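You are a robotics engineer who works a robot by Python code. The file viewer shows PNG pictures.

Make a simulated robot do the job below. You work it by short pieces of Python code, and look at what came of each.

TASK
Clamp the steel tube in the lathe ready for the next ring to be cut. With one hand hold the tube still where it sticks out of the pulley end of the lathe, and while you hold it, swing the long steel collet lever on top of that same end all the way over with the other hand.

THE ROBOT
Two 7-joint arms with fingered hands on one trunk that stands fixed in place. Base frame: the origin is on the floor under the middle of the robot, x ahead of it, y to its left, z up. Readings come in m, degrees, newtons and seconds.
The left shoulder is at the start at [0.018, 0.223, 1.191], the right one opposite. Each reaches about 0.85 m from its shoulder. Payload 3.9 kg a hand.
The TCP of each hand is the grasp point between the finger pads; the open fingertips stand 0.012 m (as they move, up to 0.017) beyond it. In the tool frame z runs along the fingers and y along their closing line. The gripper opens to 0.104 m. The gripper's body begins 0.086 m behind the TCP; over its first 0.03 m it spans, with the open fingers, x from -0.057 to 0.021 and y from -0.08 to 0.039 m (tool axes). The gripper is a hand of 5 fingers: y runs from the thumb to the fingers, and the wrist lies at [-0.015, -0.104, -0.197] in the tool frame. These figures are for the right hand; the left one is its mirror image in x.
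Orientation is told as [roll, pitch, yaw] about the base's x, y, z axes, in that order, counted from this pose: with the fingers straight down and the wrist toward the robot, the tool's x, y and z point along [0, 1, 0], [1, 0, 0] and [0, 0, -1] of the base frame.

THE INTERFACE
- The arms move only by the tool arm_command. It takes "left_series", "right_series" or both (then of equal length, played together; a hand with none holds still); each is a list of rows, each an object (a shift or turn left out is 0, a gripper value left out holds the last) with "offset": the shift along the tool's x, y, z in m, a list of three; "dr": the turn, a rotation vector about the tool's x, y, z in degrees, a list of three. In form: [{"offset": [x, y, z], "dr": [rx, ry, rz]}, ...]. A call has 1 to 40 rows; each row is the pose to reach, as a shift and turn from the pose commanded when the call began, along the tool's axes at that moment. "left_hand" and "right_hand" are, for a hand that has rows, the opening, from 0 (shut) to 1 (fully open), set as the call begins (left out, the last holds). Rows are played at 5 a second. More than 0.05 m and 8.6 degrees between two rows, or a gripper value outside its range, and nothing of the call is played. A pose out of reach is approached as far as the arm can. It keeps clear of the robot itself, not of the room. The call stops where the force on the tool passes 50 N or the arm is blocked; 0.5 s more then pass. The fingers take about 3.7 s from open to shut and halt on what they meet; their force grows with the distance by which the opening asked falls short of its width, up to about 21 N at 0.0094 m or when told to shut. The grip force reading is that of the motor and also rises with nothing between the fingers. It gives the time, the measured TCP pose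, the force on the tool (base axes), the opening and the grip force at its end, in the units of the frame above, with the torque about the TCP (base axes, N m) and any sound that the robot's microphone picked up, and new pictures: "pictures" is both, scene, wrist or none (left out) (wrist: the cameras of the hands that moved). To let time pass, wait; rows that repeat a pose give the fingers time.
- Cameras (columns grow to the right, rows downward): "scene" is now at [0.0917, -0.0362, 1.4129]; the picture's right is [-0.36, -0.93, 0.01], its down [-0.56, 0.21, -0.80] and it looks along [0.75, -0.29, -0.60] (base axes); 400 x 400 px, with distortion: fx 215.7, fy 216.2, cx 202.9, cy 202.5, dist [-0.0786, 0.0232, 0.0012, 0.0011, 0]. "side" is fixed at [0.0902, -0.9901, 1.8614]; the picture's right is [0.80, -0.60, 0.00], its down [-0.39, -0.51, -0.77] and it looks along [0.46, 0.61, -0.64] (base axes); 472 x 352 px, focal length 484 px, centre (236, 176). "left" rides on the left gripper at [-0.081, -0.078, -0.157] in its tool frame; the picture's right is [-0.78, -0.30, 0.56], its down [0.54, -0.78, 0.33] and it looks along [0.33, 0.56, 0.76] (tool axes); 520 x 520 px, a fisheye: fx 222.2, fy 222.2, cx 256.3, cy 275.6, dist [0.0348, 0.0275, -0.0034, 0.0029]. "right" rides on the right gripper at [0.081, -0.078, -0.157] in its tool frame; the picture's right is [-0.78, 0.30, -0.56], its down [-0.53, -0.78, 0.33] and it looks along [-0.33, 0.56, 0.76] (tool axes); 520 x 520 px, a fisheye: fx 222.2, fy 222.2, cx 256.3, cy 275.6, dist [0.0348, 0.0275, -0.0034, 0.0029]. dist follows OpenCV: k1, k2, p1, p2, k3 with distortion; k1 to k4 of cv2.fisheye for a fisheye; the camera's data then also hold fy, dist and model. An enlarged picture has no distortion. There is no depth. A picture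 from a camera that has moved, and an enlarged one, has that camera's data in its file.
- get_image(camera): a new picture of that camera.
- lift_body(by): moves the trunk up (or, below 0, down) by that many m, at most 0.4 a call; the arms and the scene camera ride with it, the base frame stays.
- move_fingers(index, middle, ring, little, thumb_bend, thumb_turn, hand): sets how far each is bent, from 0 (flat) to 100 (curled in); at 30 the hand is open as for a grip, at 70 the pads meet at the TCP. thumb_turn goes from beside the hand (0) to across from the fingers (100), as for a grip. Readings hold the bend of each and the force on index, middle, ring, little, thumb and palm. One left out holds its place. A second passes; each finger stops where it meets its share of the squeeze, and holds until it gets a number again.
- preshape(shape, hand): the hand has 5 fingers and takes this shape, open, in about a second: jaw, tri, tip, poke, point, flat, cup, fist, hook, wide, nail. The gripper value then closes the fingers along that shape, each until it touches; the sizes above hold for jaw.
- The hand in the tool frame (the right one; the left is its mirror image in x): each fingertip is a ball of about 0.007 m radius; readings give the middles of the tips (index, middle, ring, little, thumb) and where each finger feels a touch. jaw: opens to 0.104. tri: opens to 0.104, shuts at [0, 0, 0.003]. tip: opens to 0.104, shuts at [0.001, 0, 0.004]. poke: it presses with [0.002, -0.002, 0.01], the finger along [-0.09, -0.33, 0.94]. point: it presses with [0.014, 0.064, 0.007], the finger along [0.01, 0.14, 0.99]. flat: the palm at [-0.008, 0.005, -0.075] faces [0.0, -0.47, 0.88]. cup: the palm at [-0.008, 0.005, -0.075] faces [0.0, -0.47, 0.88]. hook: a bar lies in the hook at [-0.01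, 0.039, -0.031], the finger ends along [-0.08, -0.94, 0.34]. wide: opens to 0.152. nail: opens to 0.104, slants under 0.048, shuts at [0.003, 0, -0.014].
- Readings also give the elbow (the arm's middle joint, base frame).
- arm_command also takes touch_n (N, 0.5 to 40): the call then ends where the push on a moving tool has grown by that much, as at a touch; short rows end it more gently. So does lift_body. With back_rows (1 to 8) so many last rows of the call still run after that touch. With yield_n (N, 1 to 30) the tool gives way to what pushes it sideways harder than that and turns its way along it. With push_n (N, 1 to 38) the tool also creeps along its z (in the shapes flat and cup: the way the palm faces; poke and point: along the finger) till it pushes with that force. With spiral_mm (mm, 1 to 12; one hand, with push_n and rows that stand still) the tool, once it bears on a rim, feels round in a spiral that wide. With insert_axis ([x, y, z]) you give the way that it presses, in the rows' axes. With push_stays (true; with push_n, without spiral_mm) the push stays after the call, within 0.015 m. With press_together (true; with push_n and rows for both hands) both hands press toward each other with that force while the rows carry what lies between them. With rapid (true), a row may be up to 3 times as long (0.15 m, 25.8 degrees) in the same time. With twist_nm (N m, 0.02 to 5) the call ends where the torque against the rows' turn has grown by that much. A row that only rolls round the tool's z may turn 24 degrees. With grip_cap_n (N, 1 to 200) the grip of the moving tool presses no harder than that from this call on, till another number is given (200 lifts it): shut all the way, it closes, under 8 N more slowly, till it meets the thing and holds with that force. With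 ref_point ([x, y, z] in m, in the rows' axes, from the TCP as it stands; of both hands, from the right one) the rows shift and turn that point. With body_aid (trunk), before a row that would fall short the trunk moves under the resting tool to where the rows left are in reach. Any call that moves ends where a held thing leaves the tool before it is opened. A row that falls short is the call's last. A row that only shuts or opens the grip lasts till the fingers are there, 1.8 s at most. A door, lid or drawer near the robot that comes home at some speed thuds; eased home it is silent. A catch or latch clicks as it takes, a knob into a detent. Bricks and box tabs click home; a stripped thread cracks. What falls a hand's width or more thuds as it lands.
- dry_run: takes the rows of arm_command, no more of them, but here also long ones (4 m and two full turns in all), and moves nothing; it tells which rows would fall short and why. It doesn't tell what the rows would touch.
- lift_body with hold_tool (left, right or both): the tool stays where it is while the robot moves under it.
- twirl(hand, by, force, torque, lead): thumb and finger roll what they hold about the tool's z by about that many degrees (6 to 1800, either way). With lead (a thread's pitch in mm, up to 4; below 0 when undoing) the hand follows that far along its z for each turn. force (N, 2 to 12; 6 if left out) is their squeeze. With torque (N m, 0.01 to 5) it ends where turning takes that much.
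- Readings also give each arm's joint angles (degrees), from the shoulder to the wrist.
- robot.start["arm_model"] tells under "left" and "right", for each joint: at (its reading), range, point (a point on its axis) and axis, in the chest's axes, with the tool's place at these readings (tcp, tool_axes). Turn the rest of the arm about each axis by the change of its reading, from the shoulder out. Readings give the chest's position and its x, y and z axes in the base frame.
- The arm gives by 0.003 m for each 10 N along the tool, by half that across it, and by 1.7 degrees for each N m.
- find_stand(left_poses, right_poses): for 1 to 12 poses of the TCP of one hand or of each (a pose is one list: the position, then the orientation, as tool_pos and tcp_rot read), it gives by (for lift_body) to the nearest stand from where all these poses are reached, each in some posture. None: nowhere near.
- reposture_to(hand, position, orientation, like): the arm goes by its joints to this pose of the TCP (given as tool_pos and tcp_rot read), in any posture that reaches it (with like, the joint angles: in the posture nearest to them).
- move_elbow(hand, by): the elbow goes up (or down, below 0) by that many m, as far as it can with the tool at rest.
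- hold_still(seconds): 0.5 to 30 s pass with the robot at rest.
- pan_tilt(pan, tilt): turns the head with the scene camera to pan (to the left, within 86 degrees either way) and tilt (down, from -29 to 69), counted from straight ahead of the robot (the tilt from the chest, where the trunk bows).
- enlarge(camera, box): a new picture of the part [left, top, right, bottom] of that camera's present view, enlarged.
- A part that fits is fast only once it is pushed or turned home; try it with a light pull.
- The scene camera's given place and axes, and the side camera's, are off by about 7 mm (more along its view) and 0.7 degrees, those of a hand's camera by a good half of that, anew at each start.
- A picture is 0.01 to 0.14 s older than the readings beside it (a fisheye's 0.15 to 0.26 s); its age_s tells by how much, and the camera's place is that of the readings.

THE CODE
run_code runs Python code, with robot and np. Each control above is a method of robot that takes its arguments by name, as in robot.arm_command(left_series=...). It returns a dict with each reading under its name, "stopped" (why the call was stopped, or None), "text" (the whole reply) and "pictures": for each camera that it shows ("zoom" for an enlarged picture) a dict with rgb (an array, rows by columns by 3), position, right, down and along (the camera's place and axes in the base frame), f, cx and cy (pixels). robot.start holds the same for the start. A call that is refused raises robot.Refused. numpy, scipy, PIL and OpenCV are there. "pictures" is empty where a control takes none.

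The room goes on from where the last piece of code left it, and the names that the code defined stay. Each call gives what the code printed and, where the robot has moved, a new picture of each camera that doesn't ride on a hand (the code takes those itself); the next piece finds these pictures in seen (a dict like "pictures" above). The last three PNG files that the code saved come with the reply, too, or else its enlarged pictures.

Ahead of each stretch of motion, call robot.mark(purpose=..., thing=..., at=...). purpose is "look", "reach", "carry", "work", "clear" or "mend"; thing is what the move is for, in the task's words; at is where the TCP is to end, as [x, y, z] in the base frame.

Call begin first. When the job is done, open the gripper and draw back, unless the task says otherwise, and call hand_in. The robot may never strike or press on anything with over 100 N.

Request:
begin()

```text
The code runs in /workdir/runs/start0.
clock: 0.0
left_tool_pos: [0.3664, -0.0206, 1.3964]
left_tcp_rot: [0.0, -0.1, 0.0]
left_force: [-0.1, 0.5, -0.5]
left_moment: [-0.02, 0.0, 0.01]
left_opening: 0.1036
left_grip_force: 0.1
left_shape: jaw
left_bend: [30.0, 30.0, 30.0, 30.0, 30.0, 97.0]
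left_finger forces: [0.0, 0.0, 0.1, 0.0, 0.1, 0.0]
left_fingertips: [[-0.0062, 0.0575, 0.0034], [0.011, 0.0589, 0.0042], [0.0285, 0.0602, -0.0012], [0.0429, 0.0571, -0.0189], [-0.0005, -0.059, 0.0016]]
left_joint angles: [146.6, 10.3, -84.5, 75.6, -74.7, 102.4, -112.1]
left_elbow: [0.2044, 0.2615, 1.4597]
right_tool_pos: [0.2794, -0.3359, 1.4247]
right_tcp_rot: [0.0, 0.0, 0.0]
right_force: [0.0, -0.2, -0.3]
right_moment: [0.01, 0.01, -0.01]
right_opening: 0.1036
right_grip_force: 0.1
right_shape: jaw
right_bend: [30.0, 30.0, 30.0, 30.0, 30.0, 97.0]
right_finger forces: [0.0, 0.1, 0.0, 0.0, 0.0, 0.0]
right_fingertips: [[0.0057, 0.0578, 0.0033], [-0.0114, 0.0591, 0.0045], [-0.028, 0.0587, 0.0004], [-0.0424, 0.0566, -0.0187], [-0.0001, -0.0595, 0.0015]]
right_joint angles: [20.0, 137.7, 27.6, 89.5, -45.5, 91.1, -160.3]
right_elbow: [-0.0455, -0.4376, 1.4373]
trunk travel left (down, up): [-0.306, 0.085]
chest position: [-0.0235, -0.0006, 1.1913]
chest axes: [[0.9996, -0.0002, -0.027], [0.0002, 1.0, 0.0015], [0.027, -0.0015, 0.9996]]
head pan, tilt: [-21.1, 35.1]
at 0 s; pictures: scene, side
```

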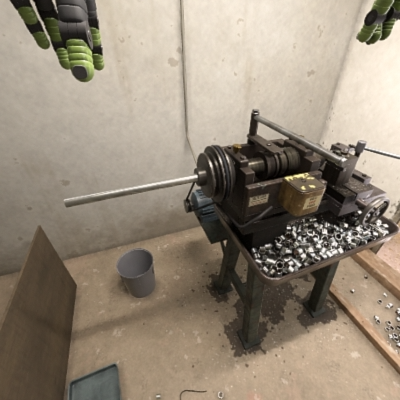

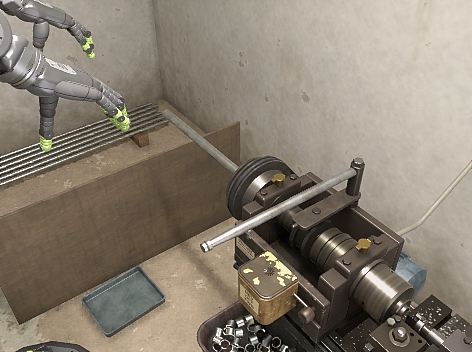

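```python
import numpy as np, cv2
from PIL import Image
print(robot.start.keys())
print(robot.start['arm_model'])
for k,p in robot.start['pictures'].items():
    print(k,{a:(b if a!='rgb' else b.shape) for a,b in p.items()})
z1=robot.enlarge(camera='scene',box=[180,90,380,290])
z2=robot.enlarge(camera='side',box=[180,120,420,340])
z3=robot.enlarge(camera='scene',box=[50,110,250,270])
for z in (z1,z2,z3):
    print({a:(b if a!='rgb' else b.shape) for a,b in z['pictures']['zoom'].items()})
```

```text
dict_keys(['stopped', 'text', 'clock', 'left_tool_pos', 'left_tcp_rot', 'left_force', 'left_moment', 'left_opening', 'left_grip_force', 'left_shape', 'left_bend', 'left_finger forces', 'left_fingertips', 'left_joint angles', 'left_elbow', 'right_tool_pos', 'right_tcp_rot', 'right_force', 'right_moment', 'right_opening', 'right_grip_force', 'right_shape', 'right_bend', 'right_finger forces', 'right_fingertips', 'right_joint angles', 'right_elbow', 'trunk travel left (down, up)', 'chest position', 'chest axes', 'head pan, tilt', 'pictures', 'arm_model'])
{'left': {'at': [146.56, 10.3, -84.5, 75.6, -74.7, 102.44, -112.13], 'range': [[-66.0, 170.0], [-23.0, 147.0], [-147.0, 147.0], [2.0, 144.0], [-164.0, 164.0], [-115.0, 115.0], [-172.0, 172.0]], 'point': [[0.0407, 0.1553, 0.0004], [0.0407, 0.2248, 0.0003], [0.094, 0.2425, 0.0809], [0.2188, 0.2642, 0.2731], [0.244, 0.1852, 0.3267], [0.2754, -0.0006, 0.4091], [0.3097, -0.0008, 0.3661]], 'axis': [[0.0, -1.0, 0.0015], [-0.8341, 0.0009, 0.5516], [-0.5427, -0.18, -0.8204], [0.8397, -0.0951, -0.5346], [-0.1526, 0.9035, -0.4005], [0.7242, 0.378, 0.5768], [-0.6238, 0.0026, 0.7816]], 'slides': [False, False, False, False, False, False, False], 'tcp': [0.3853, -0.0162, 0.2149], 'tool_axes': [[0.0005, 1.0, -0.0029], [0.9996, -0.0004, 0.0278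], [0.0278, -0.0029, -0.9996]]}, 'right': {'at': [19.97, 137.73, 27.59, 89.5, -45.49, 91.07, -160.33], 'range': [[-66.0, 170.0], [-23.0, 147.0], [-147.0, 147.0], [2.0, 144.0], [-164.0, 164.0], [-115.0, 115.0], [-172.0, 172.0]], 'point': [[0.0407, -0.1518, 0.0008], [0.0407, -0.2213, 0.0009], [0.0159, -0.2873, 0.0694], [-0.0275, -0.4344, 0.241], [0.0375, -0.4152, 0.313], [0.1865, -0.3458, 0.4365], [0.2208, -0.3459, 0.3935]], 'axis': [[0.0, -1.0, 0.0015], [-0.9401, -0.0005, -0.341], [-0.2524, -0.6716, 0.6966], [-0.6387, 0.6564, 0.4015], [0.7247, 0.3378, 0.6006], [-0.2633, 0.9412, -0.2115], [0.6231, -0.0015, -0.7821]], 'slides': [False, False, False, False, False, False, False], 'tcp': [0.2962, -0.3312, 0.2421], 'tool_axes': [[-0.0001, 1.0, -0.0019], [0.9996, 0.0001, 0.0269], [0.0269, -0.0019, -0.9996]]}}
scene {'position': array([ 0.0917, -0.0362,  1.4129]), 'right': array([-0.3606, -0.9327,  0.0084]), 'down': array([-0.5584,  0.2087, -0.8029]), 'along': array([ 0.7471, -0.2942, -0.5961]), 'f': 215.7, 'cx': 202.9, 'cy': 202.5, 'fy': 216.2, 'dist': array([-0.0786,  0.0232,  0.0012,  0.0011,  0.    ]), 'model': 'radial', 'age_s': 0.103, 'rgb': (400, 400, 3)}
right {'position': array([ 0.2003, -0.2547,  1.5816]), 'right': array([ 0.2962, -0.7762,  0.5565]), 'down': array([-0.776 , -0.5353, -0.3337]), 'along': array([ 0.5568, -0.3329, -0.7609]), 'f': 222.2, 'cx': 256.3, 'cy': 275.6, 'fy': 222.2, 'dist': array([ 0.0348,  0.0275, -0.0034,  0.0029]), 'model': 'fisheye', 'age_s': 0.218, 'rgb': (520, 520, 3)}
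left {'position': array([ 0.2897, -0.1004,  1.5523]), 'right': array([-0.2968, -0.7757, -0.5571]), 'down': array([-0.7758,  0.5359, -0.333 ]), 'along': array([ 0.5569,  0.3333, -0.7608]), 'f': 222.2, 'cx': 256.3, 'cy': 275.6, 'fy': 222.2, 'dist': array([ 0.0348,  0.0275, -0.0034,  0.0029]), 'model': 'fisheye', 'age_s': 0.21, 'rgb': (520, 520, 3)}
side {'position': array([ 0.0902, -0.9901,  1.8614]), 'right': array([ 0.798 , -0.6026,  0.    ]), 'down': array([-0.3872, -0.5127, -0.7663]), 'along': array([ 0.4618,  0.6115, -0.6425]), 'f': 483.6, 'cx': 236.0, 'cy': 176.0, 'age_s': 0.074, 'rgb': (352, 472, 3)}
{'position': array([ 0.0917, -0.0362,  1.4129]), 'right': array([-0.3606, -0.9327,  0.0084]), 'down': array([-0.5584,  0.2087, -0.8029]), 'along': array([ 0.7471, -0.2942, -0.5961]), 'f': 409.0, 'cx': 44.4, 'cy': 226.1, 'age_s': 0.103, 'rgb': (400, 400, 3)}
{'position': array([ 0.0902, -0.9901,  1.8614]), 'right': array([ 0.798 , -0.6026,  0.    ]), 'down': array([-0.3872, -0.5127, -0.7663]), 'along': array([ 0.4618,  0.6115, -0.6425]), 'f': 773.7, 'cx': 133.6, 'cy': 89.6, 'age_s': 0.074, 'rgb': (352, 472, 3)}
{'position': array([ 0.0917, -0.0362,  1.4129]), 'right': array([-0.3606, -0.9327,  0.0084]), 'down': array([-0.5584,  0.2087, -0.8029]), 'along': array([ 0.7471, -0.2942, -0.5961]), 'f': 413.1, 'cx': 308.2, 'cy': 225.9, 'age_s': 0.103, 'rgb': (400, 400, 3)}
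at 0 s; pictures: 002_zoom.png, 003_zoom.png, 004_zoom.png
```

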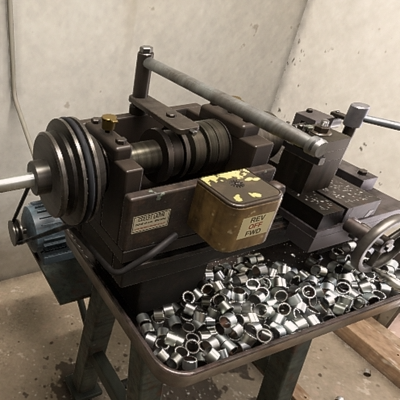

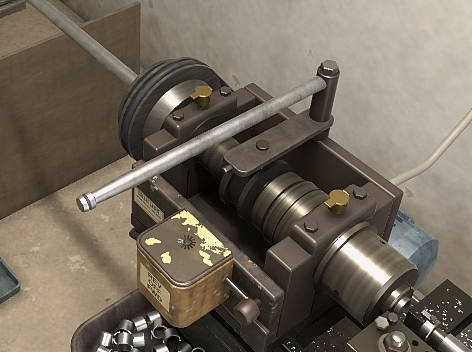

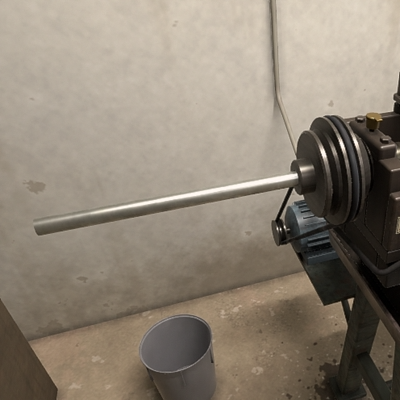

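```python
def save(p,name,s=2):
    im=Image.fromarray(p['rgb']); im=im.resize((im.width*s,im.height*s),Image.LANCZOS); im.save(name)
def zoom(cam,box,name=None,s=2):
    p=robot.enlarge(camera=cam,box=box)['pictures']['zoom']
    if name: save(p,name,s)
    return p
A=zoom('scene',[230,95,350,215],'a.png')
B=zoom('side',[270,145,400,275],'b.png')
C=zoom('side',[185,180,315,310],'c.png')
```

```text
at 0 s; pictures: a.png, b.png, c.png
```

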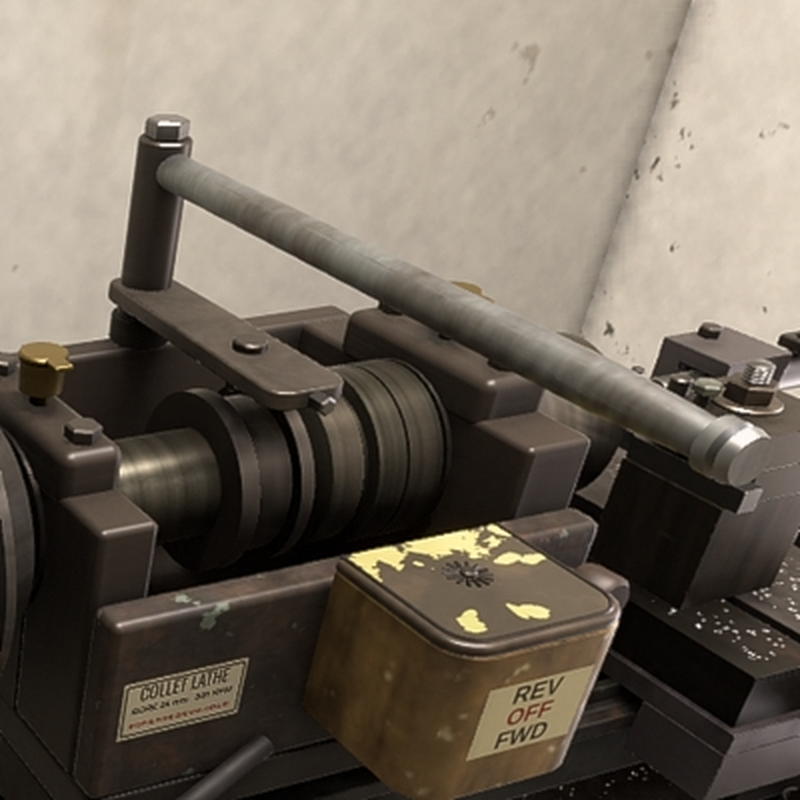

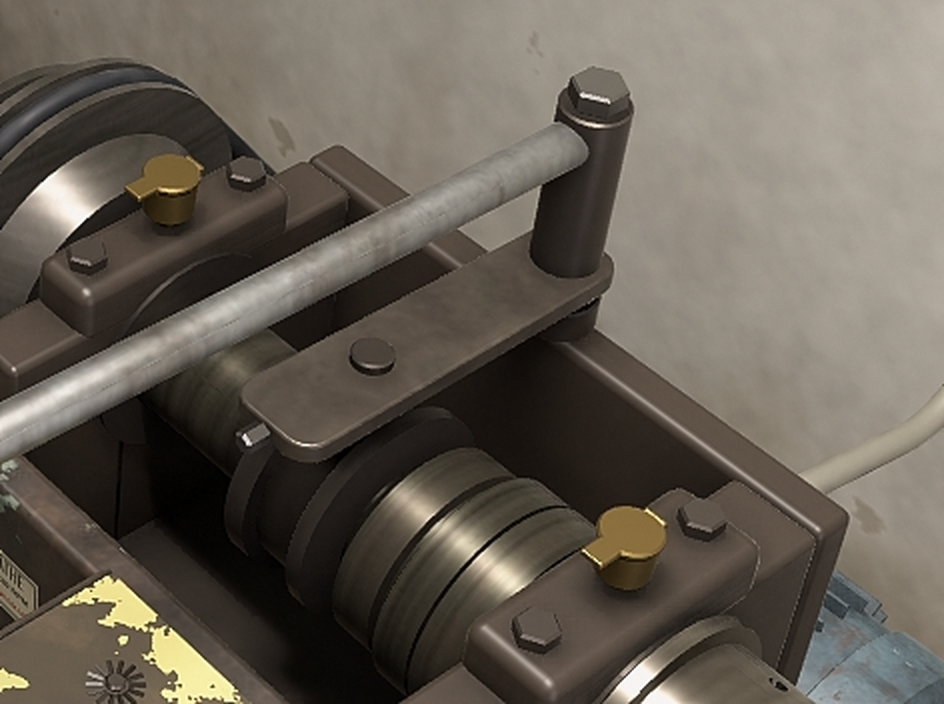

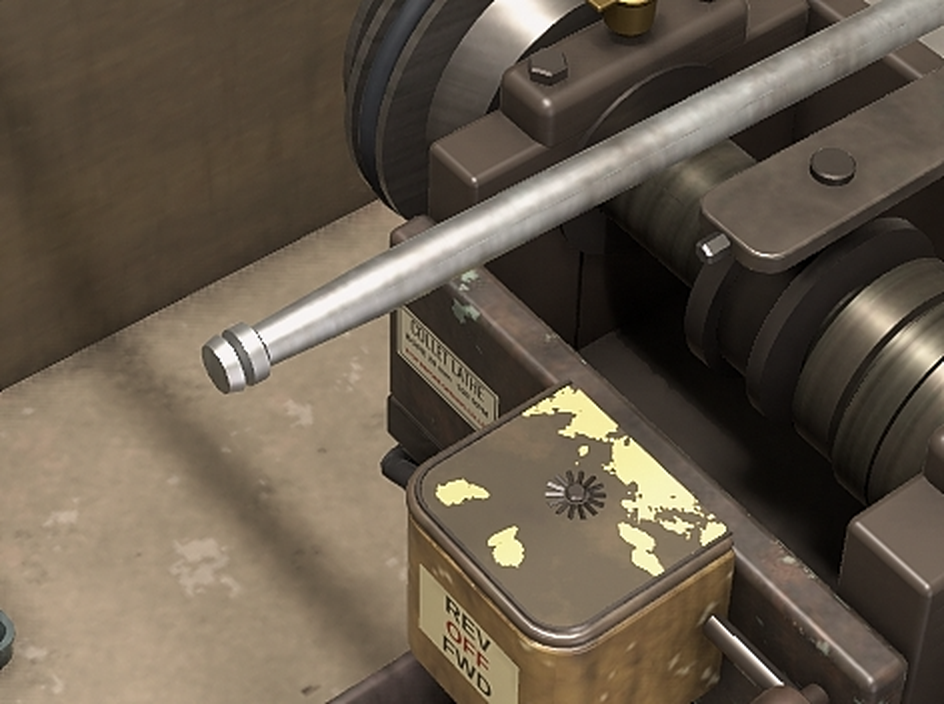

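```python
L0=robot.get_image(camera='left')['pictures']['left']; R0=robot.get_image(camera='right')['pictures']['right']
save(L0,'l.png'); save(R0,'r.png'); save(robot.start['pictures']['side'],'s.png')
```

```text
at 0 s; pictures: l.png, r.png, s.png
```

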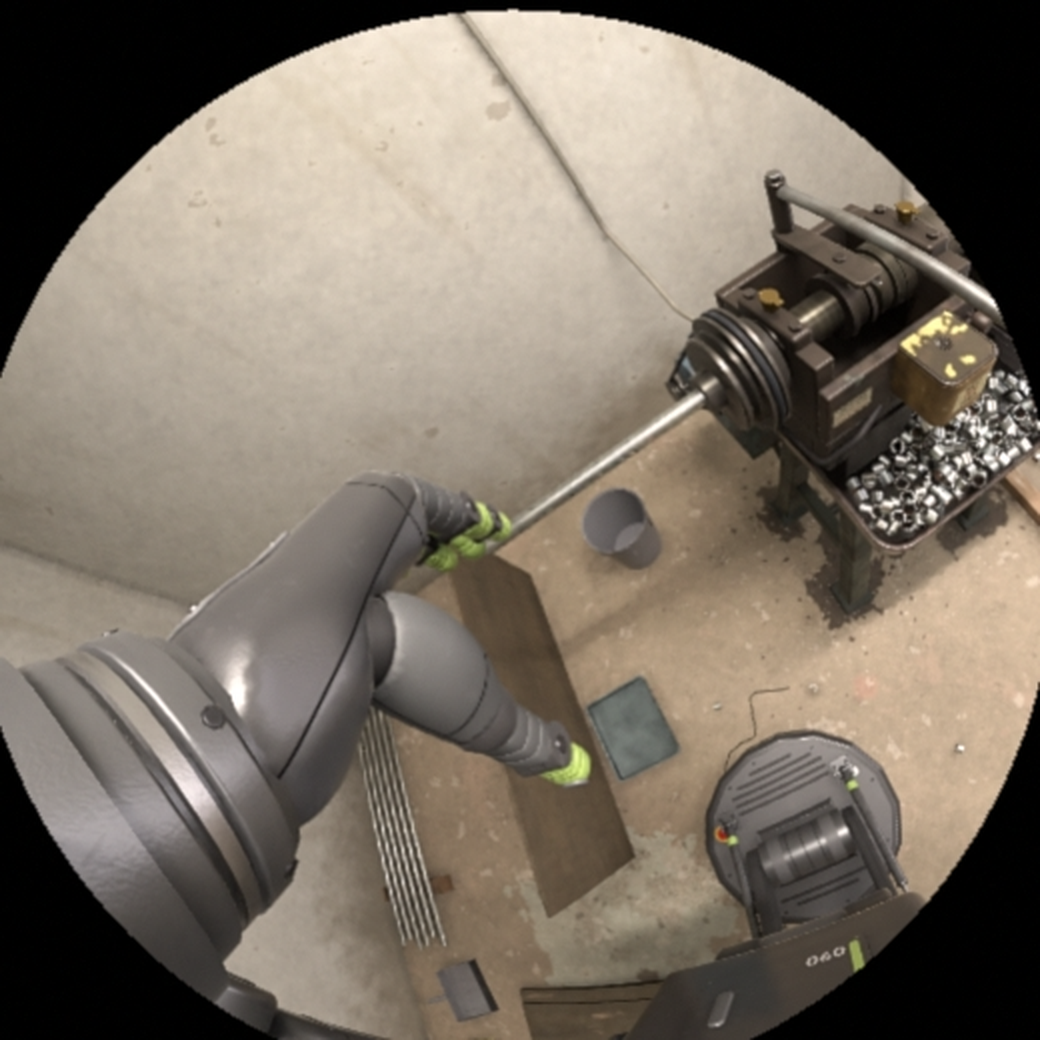

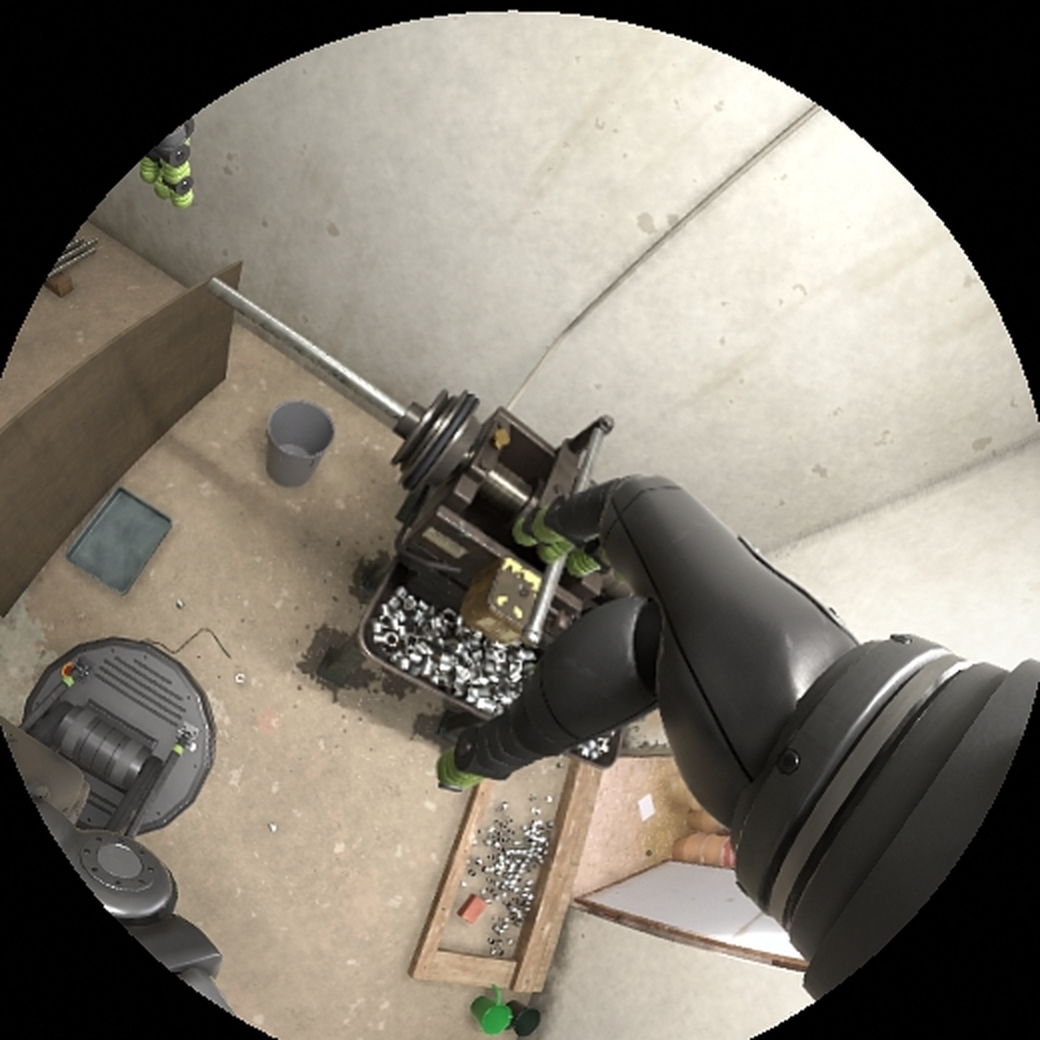

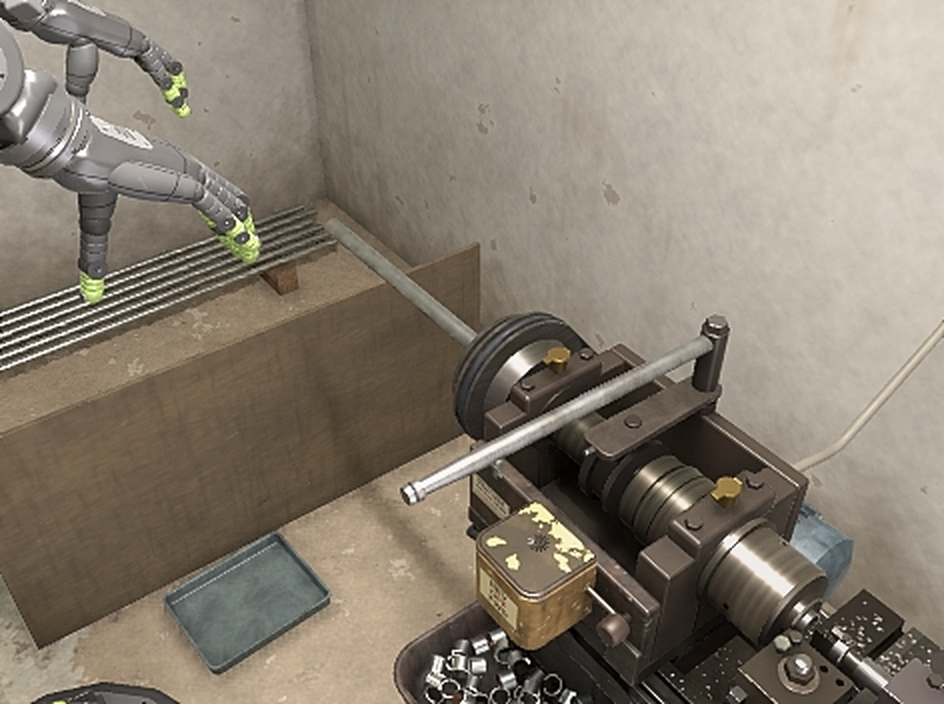

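```python
D=zoom('side',[145,90,275,200],'a.png')
E=zoom('scene',[55,130,215,250],'b.png')
F=zoom('right',[90,115,250,275],'c.png')
```

```text
at 0 s; pictures: a.png, b.png, c.png
```

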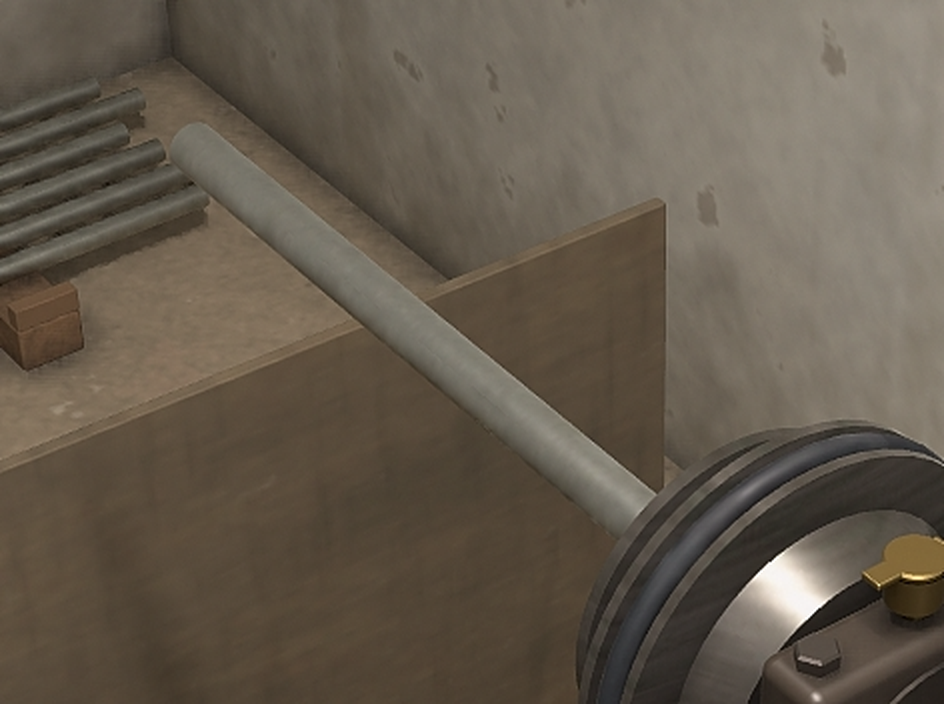

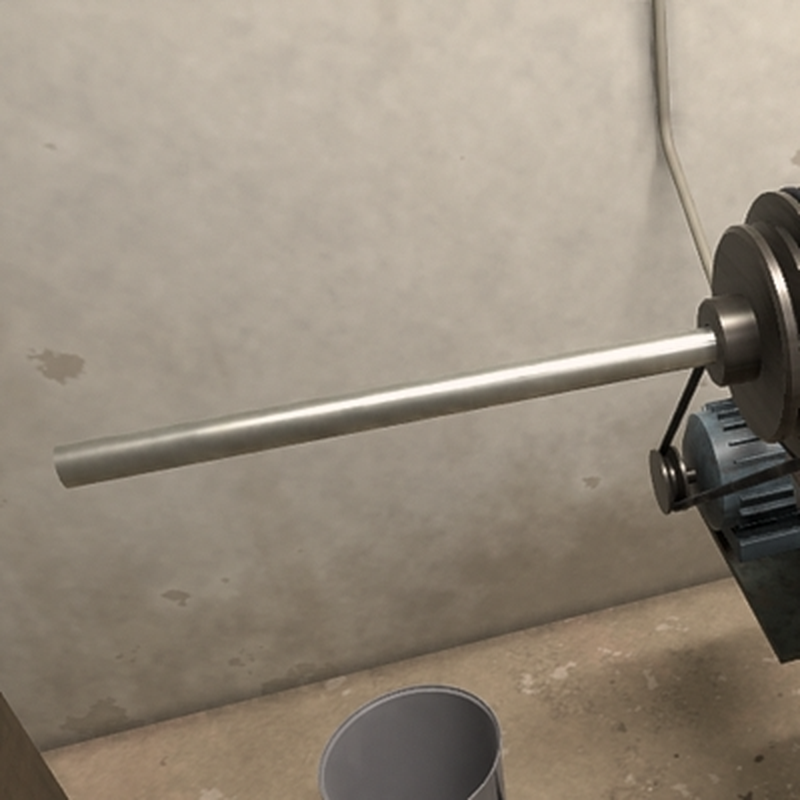

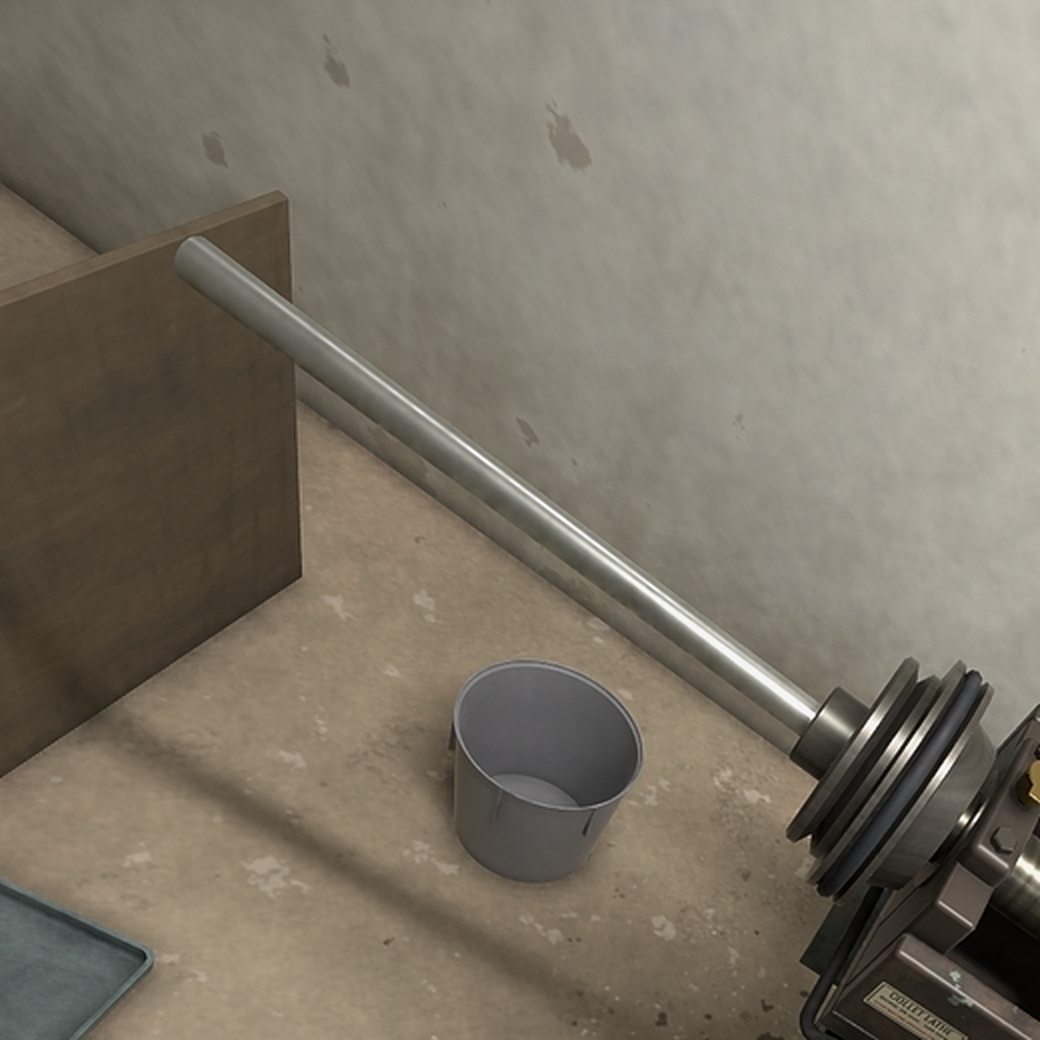

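```python
G=zoom('right',[200,195,340,335],'a.png')
H=zoom('left',[335,70,505,240],'b.png')
I=zoom('side',[370,272,472,352],'c.png')
```

```text
at 0 s; pictures: a.png, b.png, c.png
```

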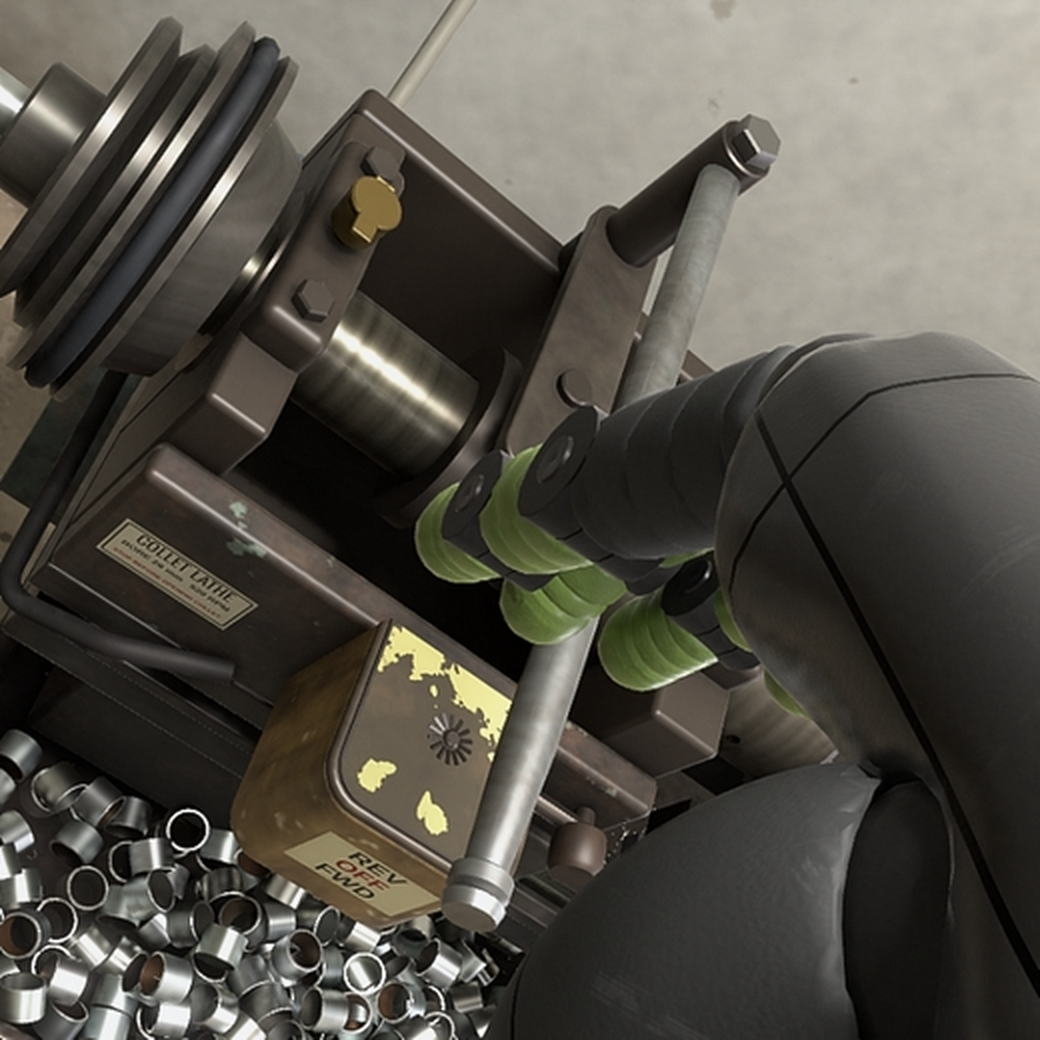

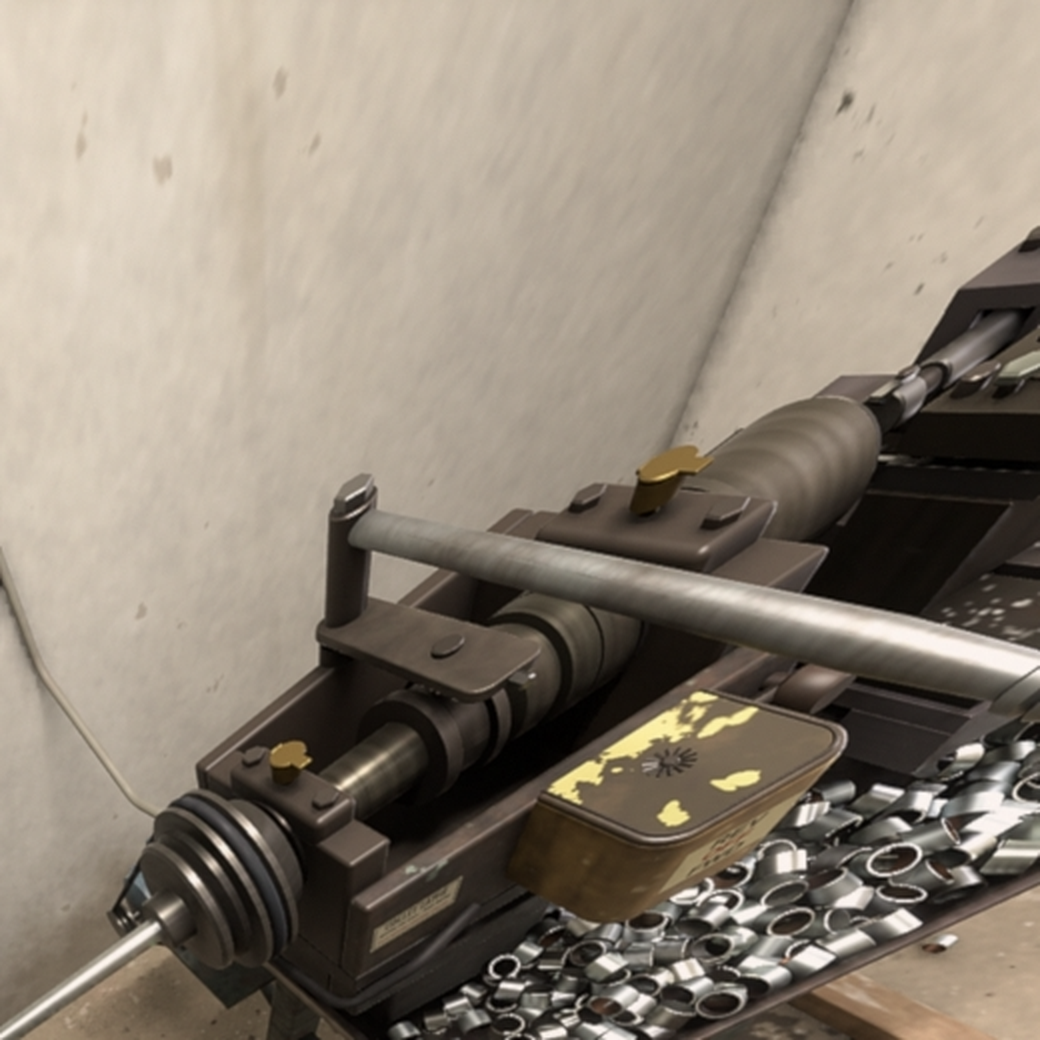

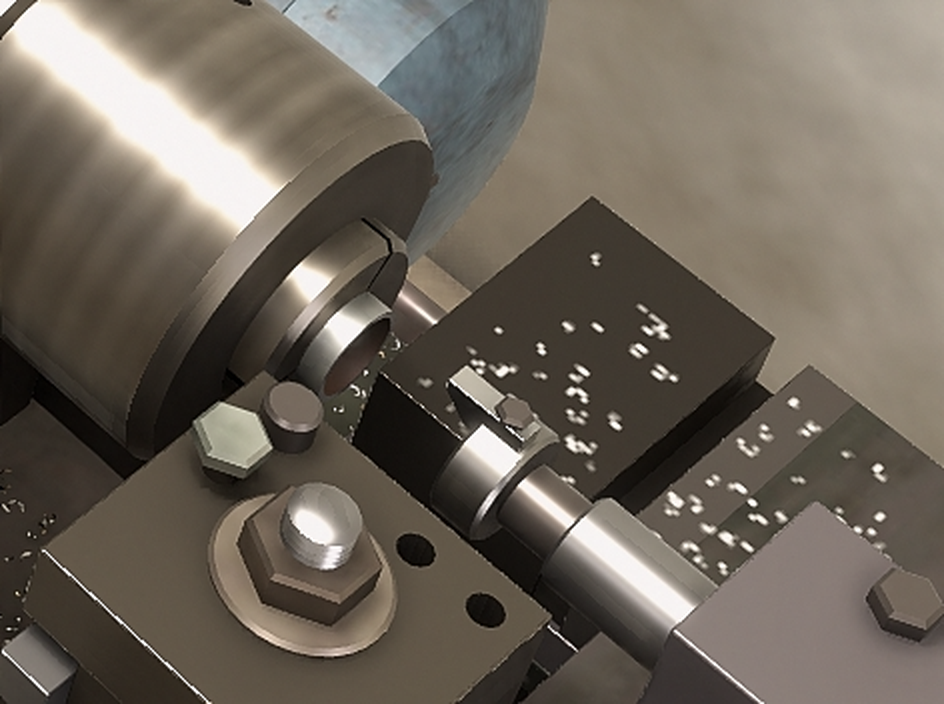

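```python
np.set_printoptions(precision=4,suppress=True)
def ray(p,u,v,s=2):
    u=(u+0.5)/s-0.5; v=(v+0.5)/s-0.5
    d=p['along']+p['right']*(u-p['cx'])/p['f']+p['down']*(v-p['cy'])/p.get('fy',p['f'])
    return np.array(p['position']),d/np.linalg.norm(d)
def tri(*obs):
    M=np.zeros((3,3));b=np.zeros(3);rs=[ray(*o) for o in obs]
    for o,d in rs:
        P=np.eye(3)-np.outer(d,d);M+=P;b+=P@o
    x=np.linalg.solve(M,b)
    return x,np.array([np.linalg.norm(np.cross(x-o,d)) for o,d in rs])
def proj(p,x,s=2):
    d=np.array(x)-p['position']; z=d@p['along']
    return np.array([(p['cx']+p['f']*(d@p['right'])/z+0.5)*s-0.5,(p['cy']+p['f']*(d@p['down'])/z+0.5)*s-0.5])
OBS=dict(
 post=[(A,168,120),(B,598,83),(G,759,139),(H,353,488)],
 lend=[(A,749,461),(C,216,368),(G,470,916)],
 pin=[(A,250,343),(B,372,353),(G,577,386),(H,448,644)],
 oil1=[(A,44,352),(B,171,174),(G,376,204),(H,289,754)],
 oil2=[(B,631,531),(H,668,463)],
 bolt1=[(A,82,427),(B,88,254),(G,316,298),(H,325,796)],
 star=[(A,467,572),(C,575,493),(G,452,738),(H,669,761)],
 tend=[(D,191,144),(E,62,467),(F,191,257)],
 tin=[(E,712,345),(F,812,727),(H,158,929)],
 board=[(D,661,202),(F,284,194)],
)
P={}
for k,o in OBS.items():
    P[k],e=tri(*o); print(k,P[k],e)
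```

```text
post [ 0.7867 -0.4965  1.2231] [0.0141 0.0027 0.0078 0.009 ]
lend [ 0.3891 -0.4863  1.2025] [0.012  0.0053 0.0104]
pin [ 0.6788 -0.4944  1.1362] [0.0145 0.0022 0.0071 0.0087]
oil1 [ 0.6792 -0.3714  1.1471] [0.0113 0.0023 0.0062 0.0069]
oil2 [ 0.6874 -0.624   1.1423] [0.0014 0.0014]
bolt1 [ 0.6358 -0.3713  1.1255] [0.0116 0.0016 0.0058 0.0077]
star [ 0.5244 -0.5235  1.0744] [0.0164 0.0025 0.0069 0.0096]
tend [0.6853 0.1589 1.0496] [0.0006 0.0023 0.0029]
tin [ 0.675  -0.2337  1.059 ] [0.0089 0.0029 0.0079]
board [1.2799 0.5564 0.5708] [0.0027 0.0027]
at 0 s; pictures: none, as the robot has not moved
```

```python
from scipy.spatial.transform import Rotation as Rot
from PIL import ImageDraw
R0m=np.array([[0,1,0],[1,0,0],[0,0,-1.]]).T
def Rof(rpy): return Rot.from_euler('xyz',rpy,degrees=True).as_matrix()@R0m
def rpyof(R): return Rot.from_matrix(R@R0m.T).as_euler('xyz',degrees=True)
st=robot.start
def tips(r,h): return np.array(r[h+'_tool_pos'])+np.array(r[h+'_fingertips'])@Rof(r[h+'_tcp_rot']).T
TL,TR=tips(st,'left'),tips(st,'right')
def over(p,pts,name,s=2,rad=0.007):
    im=Image.fromarray(p['rgb']); im=im.resize((im.width*s,im.height*s),Image.LANCZOS); d=ImageDraw.Draw(im)
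    for i,x in enumerate(pts):
        z=(np.array(x)-p['position'])@p['along']
        if z<=0: continue
        u,v=proj(p,x,s); r=rad*p['f']*s/z
        d.ellipse([u-r,v-r,u+r,v+r],outline=(255,0,0)); d.text((u,v),str(i),fill=(255,0,0))
    im.save(name)
J=zoom('side',[10,20,170,160]); over(J,list(TL)+list(TR),'a.png')
K=zoom('scene',[10,0,120,110]); over(K,list(TL)+list(TR),'b.png')
M=zoom('right',[50,40,130,120]); over(M,list(TL),'c.png')
for p in (J,K,M): print([proj(p,x).round() for x in list(TL)+list(TR)])
```

```text
[array([456., 169.]), array([442., 156.]), array([426., 130.]), array([398.,  82.]), array([182., 238.]), array([578., 491.]), array([606., 516.]), array([626., 528.]), array([633., 500.]), array([234., 622.])]
[array([652., 503.]), array([550., 509.]), array([431., 474.]), array([287., 345.]), array([583., 557.]), array([2340.,  330.]), array([2395.,  339.]), array([2467.,  314.]), array([2580.,  187.]), array([3198.,  293.])]
[array([758., 692.]), array([686., 632.]), array([597., 532.]), array([461., 346.]), array([ 75., 719.]), array([1623., 1549.]), array([1664., 1577.]), array([1711., 1602.]), array([1788., 1613.]), array([1500., 1969.])]
at 0 s; pictures: a.png, b.png, c.png
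```

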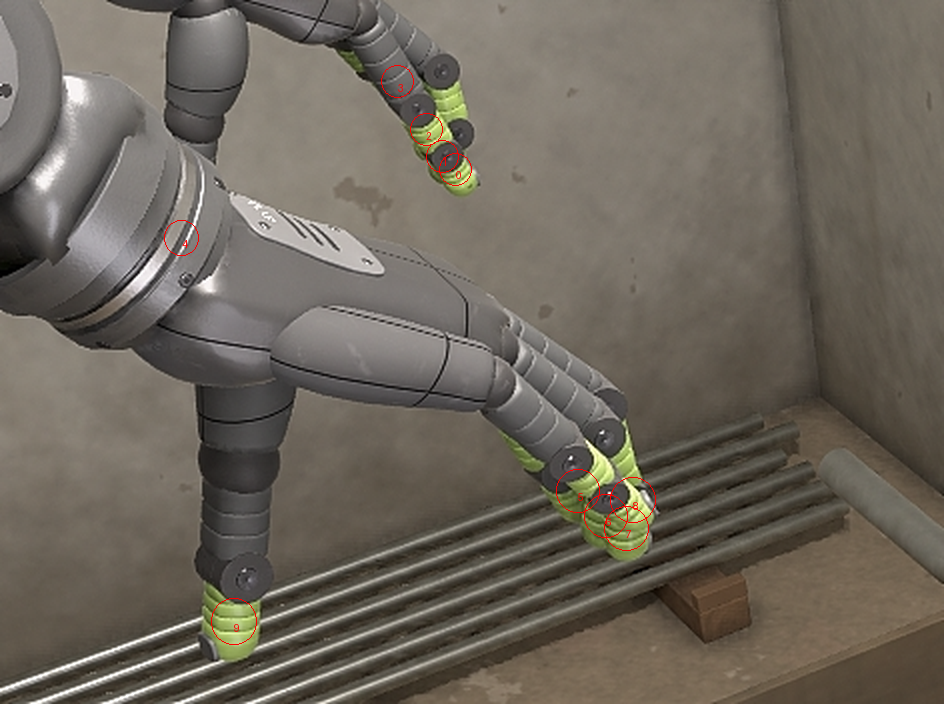

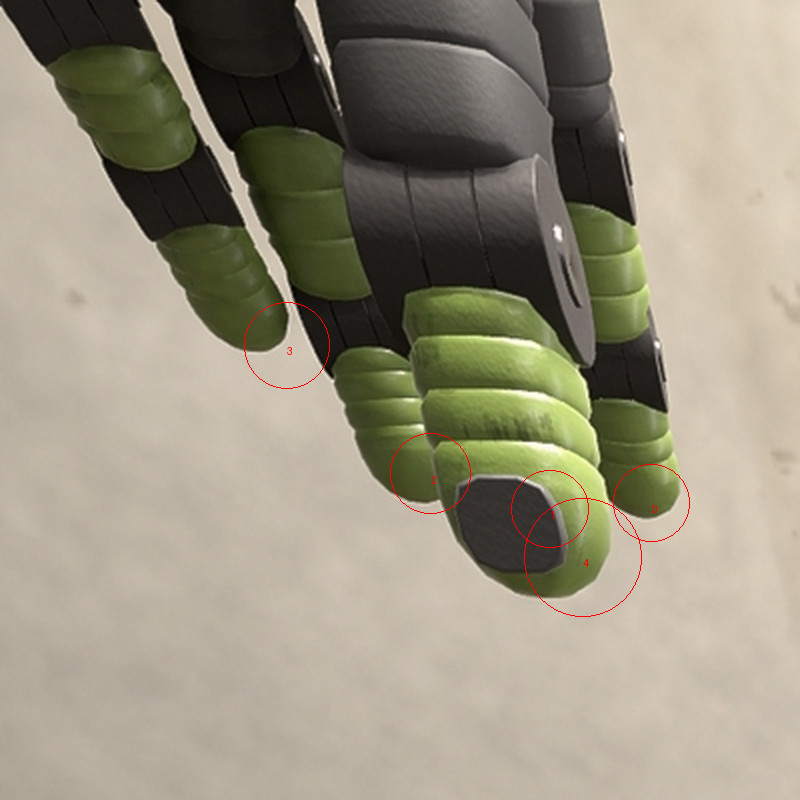

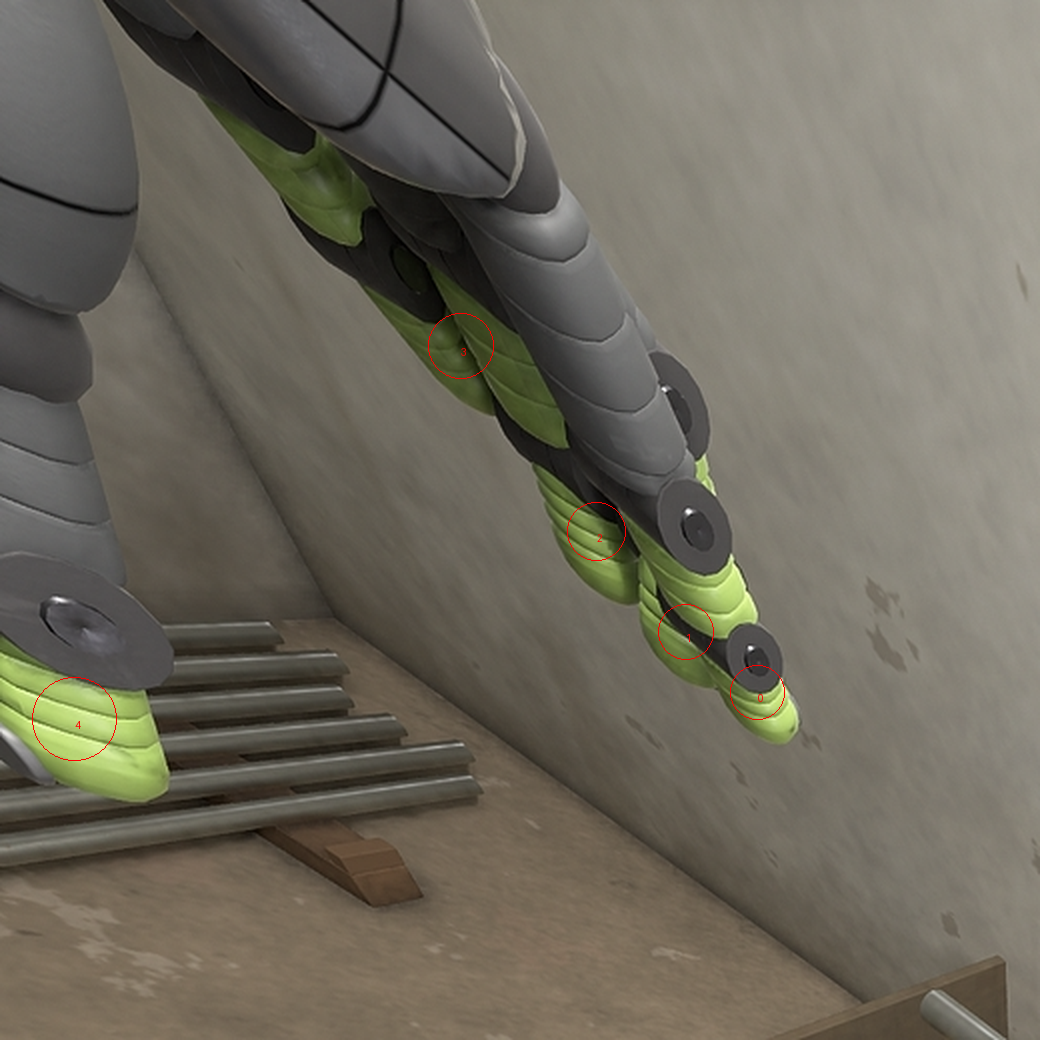

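```python
from scipy.optimize import least_squares
for p in (A,E,K): p['cam']='scene'
for p in (B,C,D,I,J): p['cam']='side'
for p in (F,G,M): p['cam']='right'
for p in (H,): p['cam']='left'
CAMS=['scene','side','right','left']
SIG={'scene':(0.006,0.6),'side':(0.006,0.6),'right':(0.0035,0.35),'left':(0.0035,0.35)}
KNOWN=[(J,TL[0],460,178),(J,TR[4],235,636),(J,TR[2],628,538),
       (K,TL[0],641,481),(K,TL[3],248,311),(K,TL[2],410,461),(K,TL[4],545,530),
       (M,TL[0],772,715),(M,TL[4],112,758),(M,TL[2],614,572),(M,TL[1],702,661)]
def corr(p,c):
    q=dict(p); Rc=np.array([p['right'],p['down'],p['along']]).T
    q['position']=np.array(p['position'])+Rc@c[:3]
    Rn=Rc@Rot.from_rotvec(c[3:],degrees=True).as_matrix()
    q['right'],q['down'],q['along']=Rn.T
    return q
def angres(q,x,u,v):
    o,d=ray(q,u,v); e=(x-o)/np.linalg.norm(x-o); return np.cross(d,e)
def BA(OBS,KNOWN,extra=None):
    keys=list(OBS); x0=np.concatenate([np.zeros(24)]+[tri(*OBS[k])[0] for k in keys])
    def f(x):
        c={n:x[6*i:6*i+6] for i,n in enumerate(CAMS)}; pts={k:x[24+3*i:27+3*i] for i,k in enumerate(keys)}
        r=[]
        for n in CAMS: r+=list(c[n][:3]/SIG[n][0]/np.array([1,1,1.5]))+list(c[n][3:]/SIG[n][1])
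        for k in keys:
            for p,u,v in OBS[k]: r+=list(angres(corr(p,c[p['cam']]),pts[k],u,v)/(0.003 if k in('tin','tend') else 0.0012))
        for p,X,u,v in KNOWN:
            r+=list(angres(corr(p,c[p['cam']]),X,u,v)*np.linalg.norm(X-p['position'])/0.002)
        if extra: r+=extra(pts)
        return np.array(r)
    s=least_squares(f,x0,x_scale='jac'); x=s.x
    cov=np.linalg.inv(s.jac.T@s.jac); sd=np.sqrt(np.diag(cov))
    c={n:x[6*i:6*i+6] for i,n in enumerate(CAMS)}; pts={k:x[24+3*i:27+3*i] for i,k in enumerate(keys)}
    print('cost',s.cost,len(s.fun))
    for n in c: print(n,c[n])
    for i,k in enumerate(keys): print(k,pts[k],sd[24+3*i:27+3*i],tri(*[(corr(p,c[p['cam']]),u,v) for p,u,v in OBS[k]])[1])
    return c,pts
ex=lambda p:[(p['oil1'][2]-p['oil2'][2])/0.001,(p['tin'][2]-p['tend'][2])/0.003]
CC,P=BA(OBS,KNOWN,ex)
```

```text
cost 9.698895127930374 158
scene [-0.0017 -0.0068  0.0169 -0.1246 -1.0007 -0.0133]
side [-0.0004  0.0005  0.0032  0.2735 -0.1164  0.0742]
right [ 0.0017 -0.0016 -0.005   0.0227  0.1878 -0.0594]
left [-0.0013  0.001  -0.0032 -0.0296  0.1683  0.0441]
post [ 0.7906 -0.492   1.2231] [0.0042 0.003  0.0032] [0.0003 0.0003 0.0008 0.0003]
lend [ 0.3962 -0.4805  1.2009] [0.002  0.0026 0.0023] [0.0002 0.0004 0.0002]
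pin [ 0.6822 -0.4897  1.137 ] [0.0035 0.0029 0.0034] [0.0007 0.0002 0.0006 0.0002]
oil1 [ 0.6813 -0.3667  1.1486] [0.0033 0.0023 0.0031] [0.0004 0.0004 0.0005 0.0008]
oil2 [ 0.6822 -0.6215  1.1485] [0.0037 0.0036 0.0033] [0.0001 0.0001]
bolt1 [ 0.6381 -0.3667  1.1274] [0.0031 0.0024 0.0031] [0.0002 0.0006 0.0002 0.0004]
star [ 0.5278 -0.5186  1.0761] [0.0028 0.003  0.0034] [0.0003 0.0002 0.0004 0.0005]
tend [0.6832 0.1588 1.0575] [0.0056 0.0045 0.0049] [0.0002 0.0008 0.0006]
tin [ 0.6809 -0.231   1.0576] [0.005  0.0026 0.0048] [0.0006 0.0012 0.0007]
board [1.2589 0.5377 0.5989] [0.0207 0.0185 0.0197] [0.0005 0.0005]
at 0 s; pictures: none, as the robot has not moved
```

```python
N1=zoom('scene',[240,135,300,195],'a.png'); N1['cam']='scene'
N2=zoom('side',[270,195,360,275],'b.png'); N2['cam']='side'
N3=zoom('left',[395,110,465,180],'c.png'); N3['cam']='left'
```

```text
at 0 s; pictures: a.png, b.png, c.png
```

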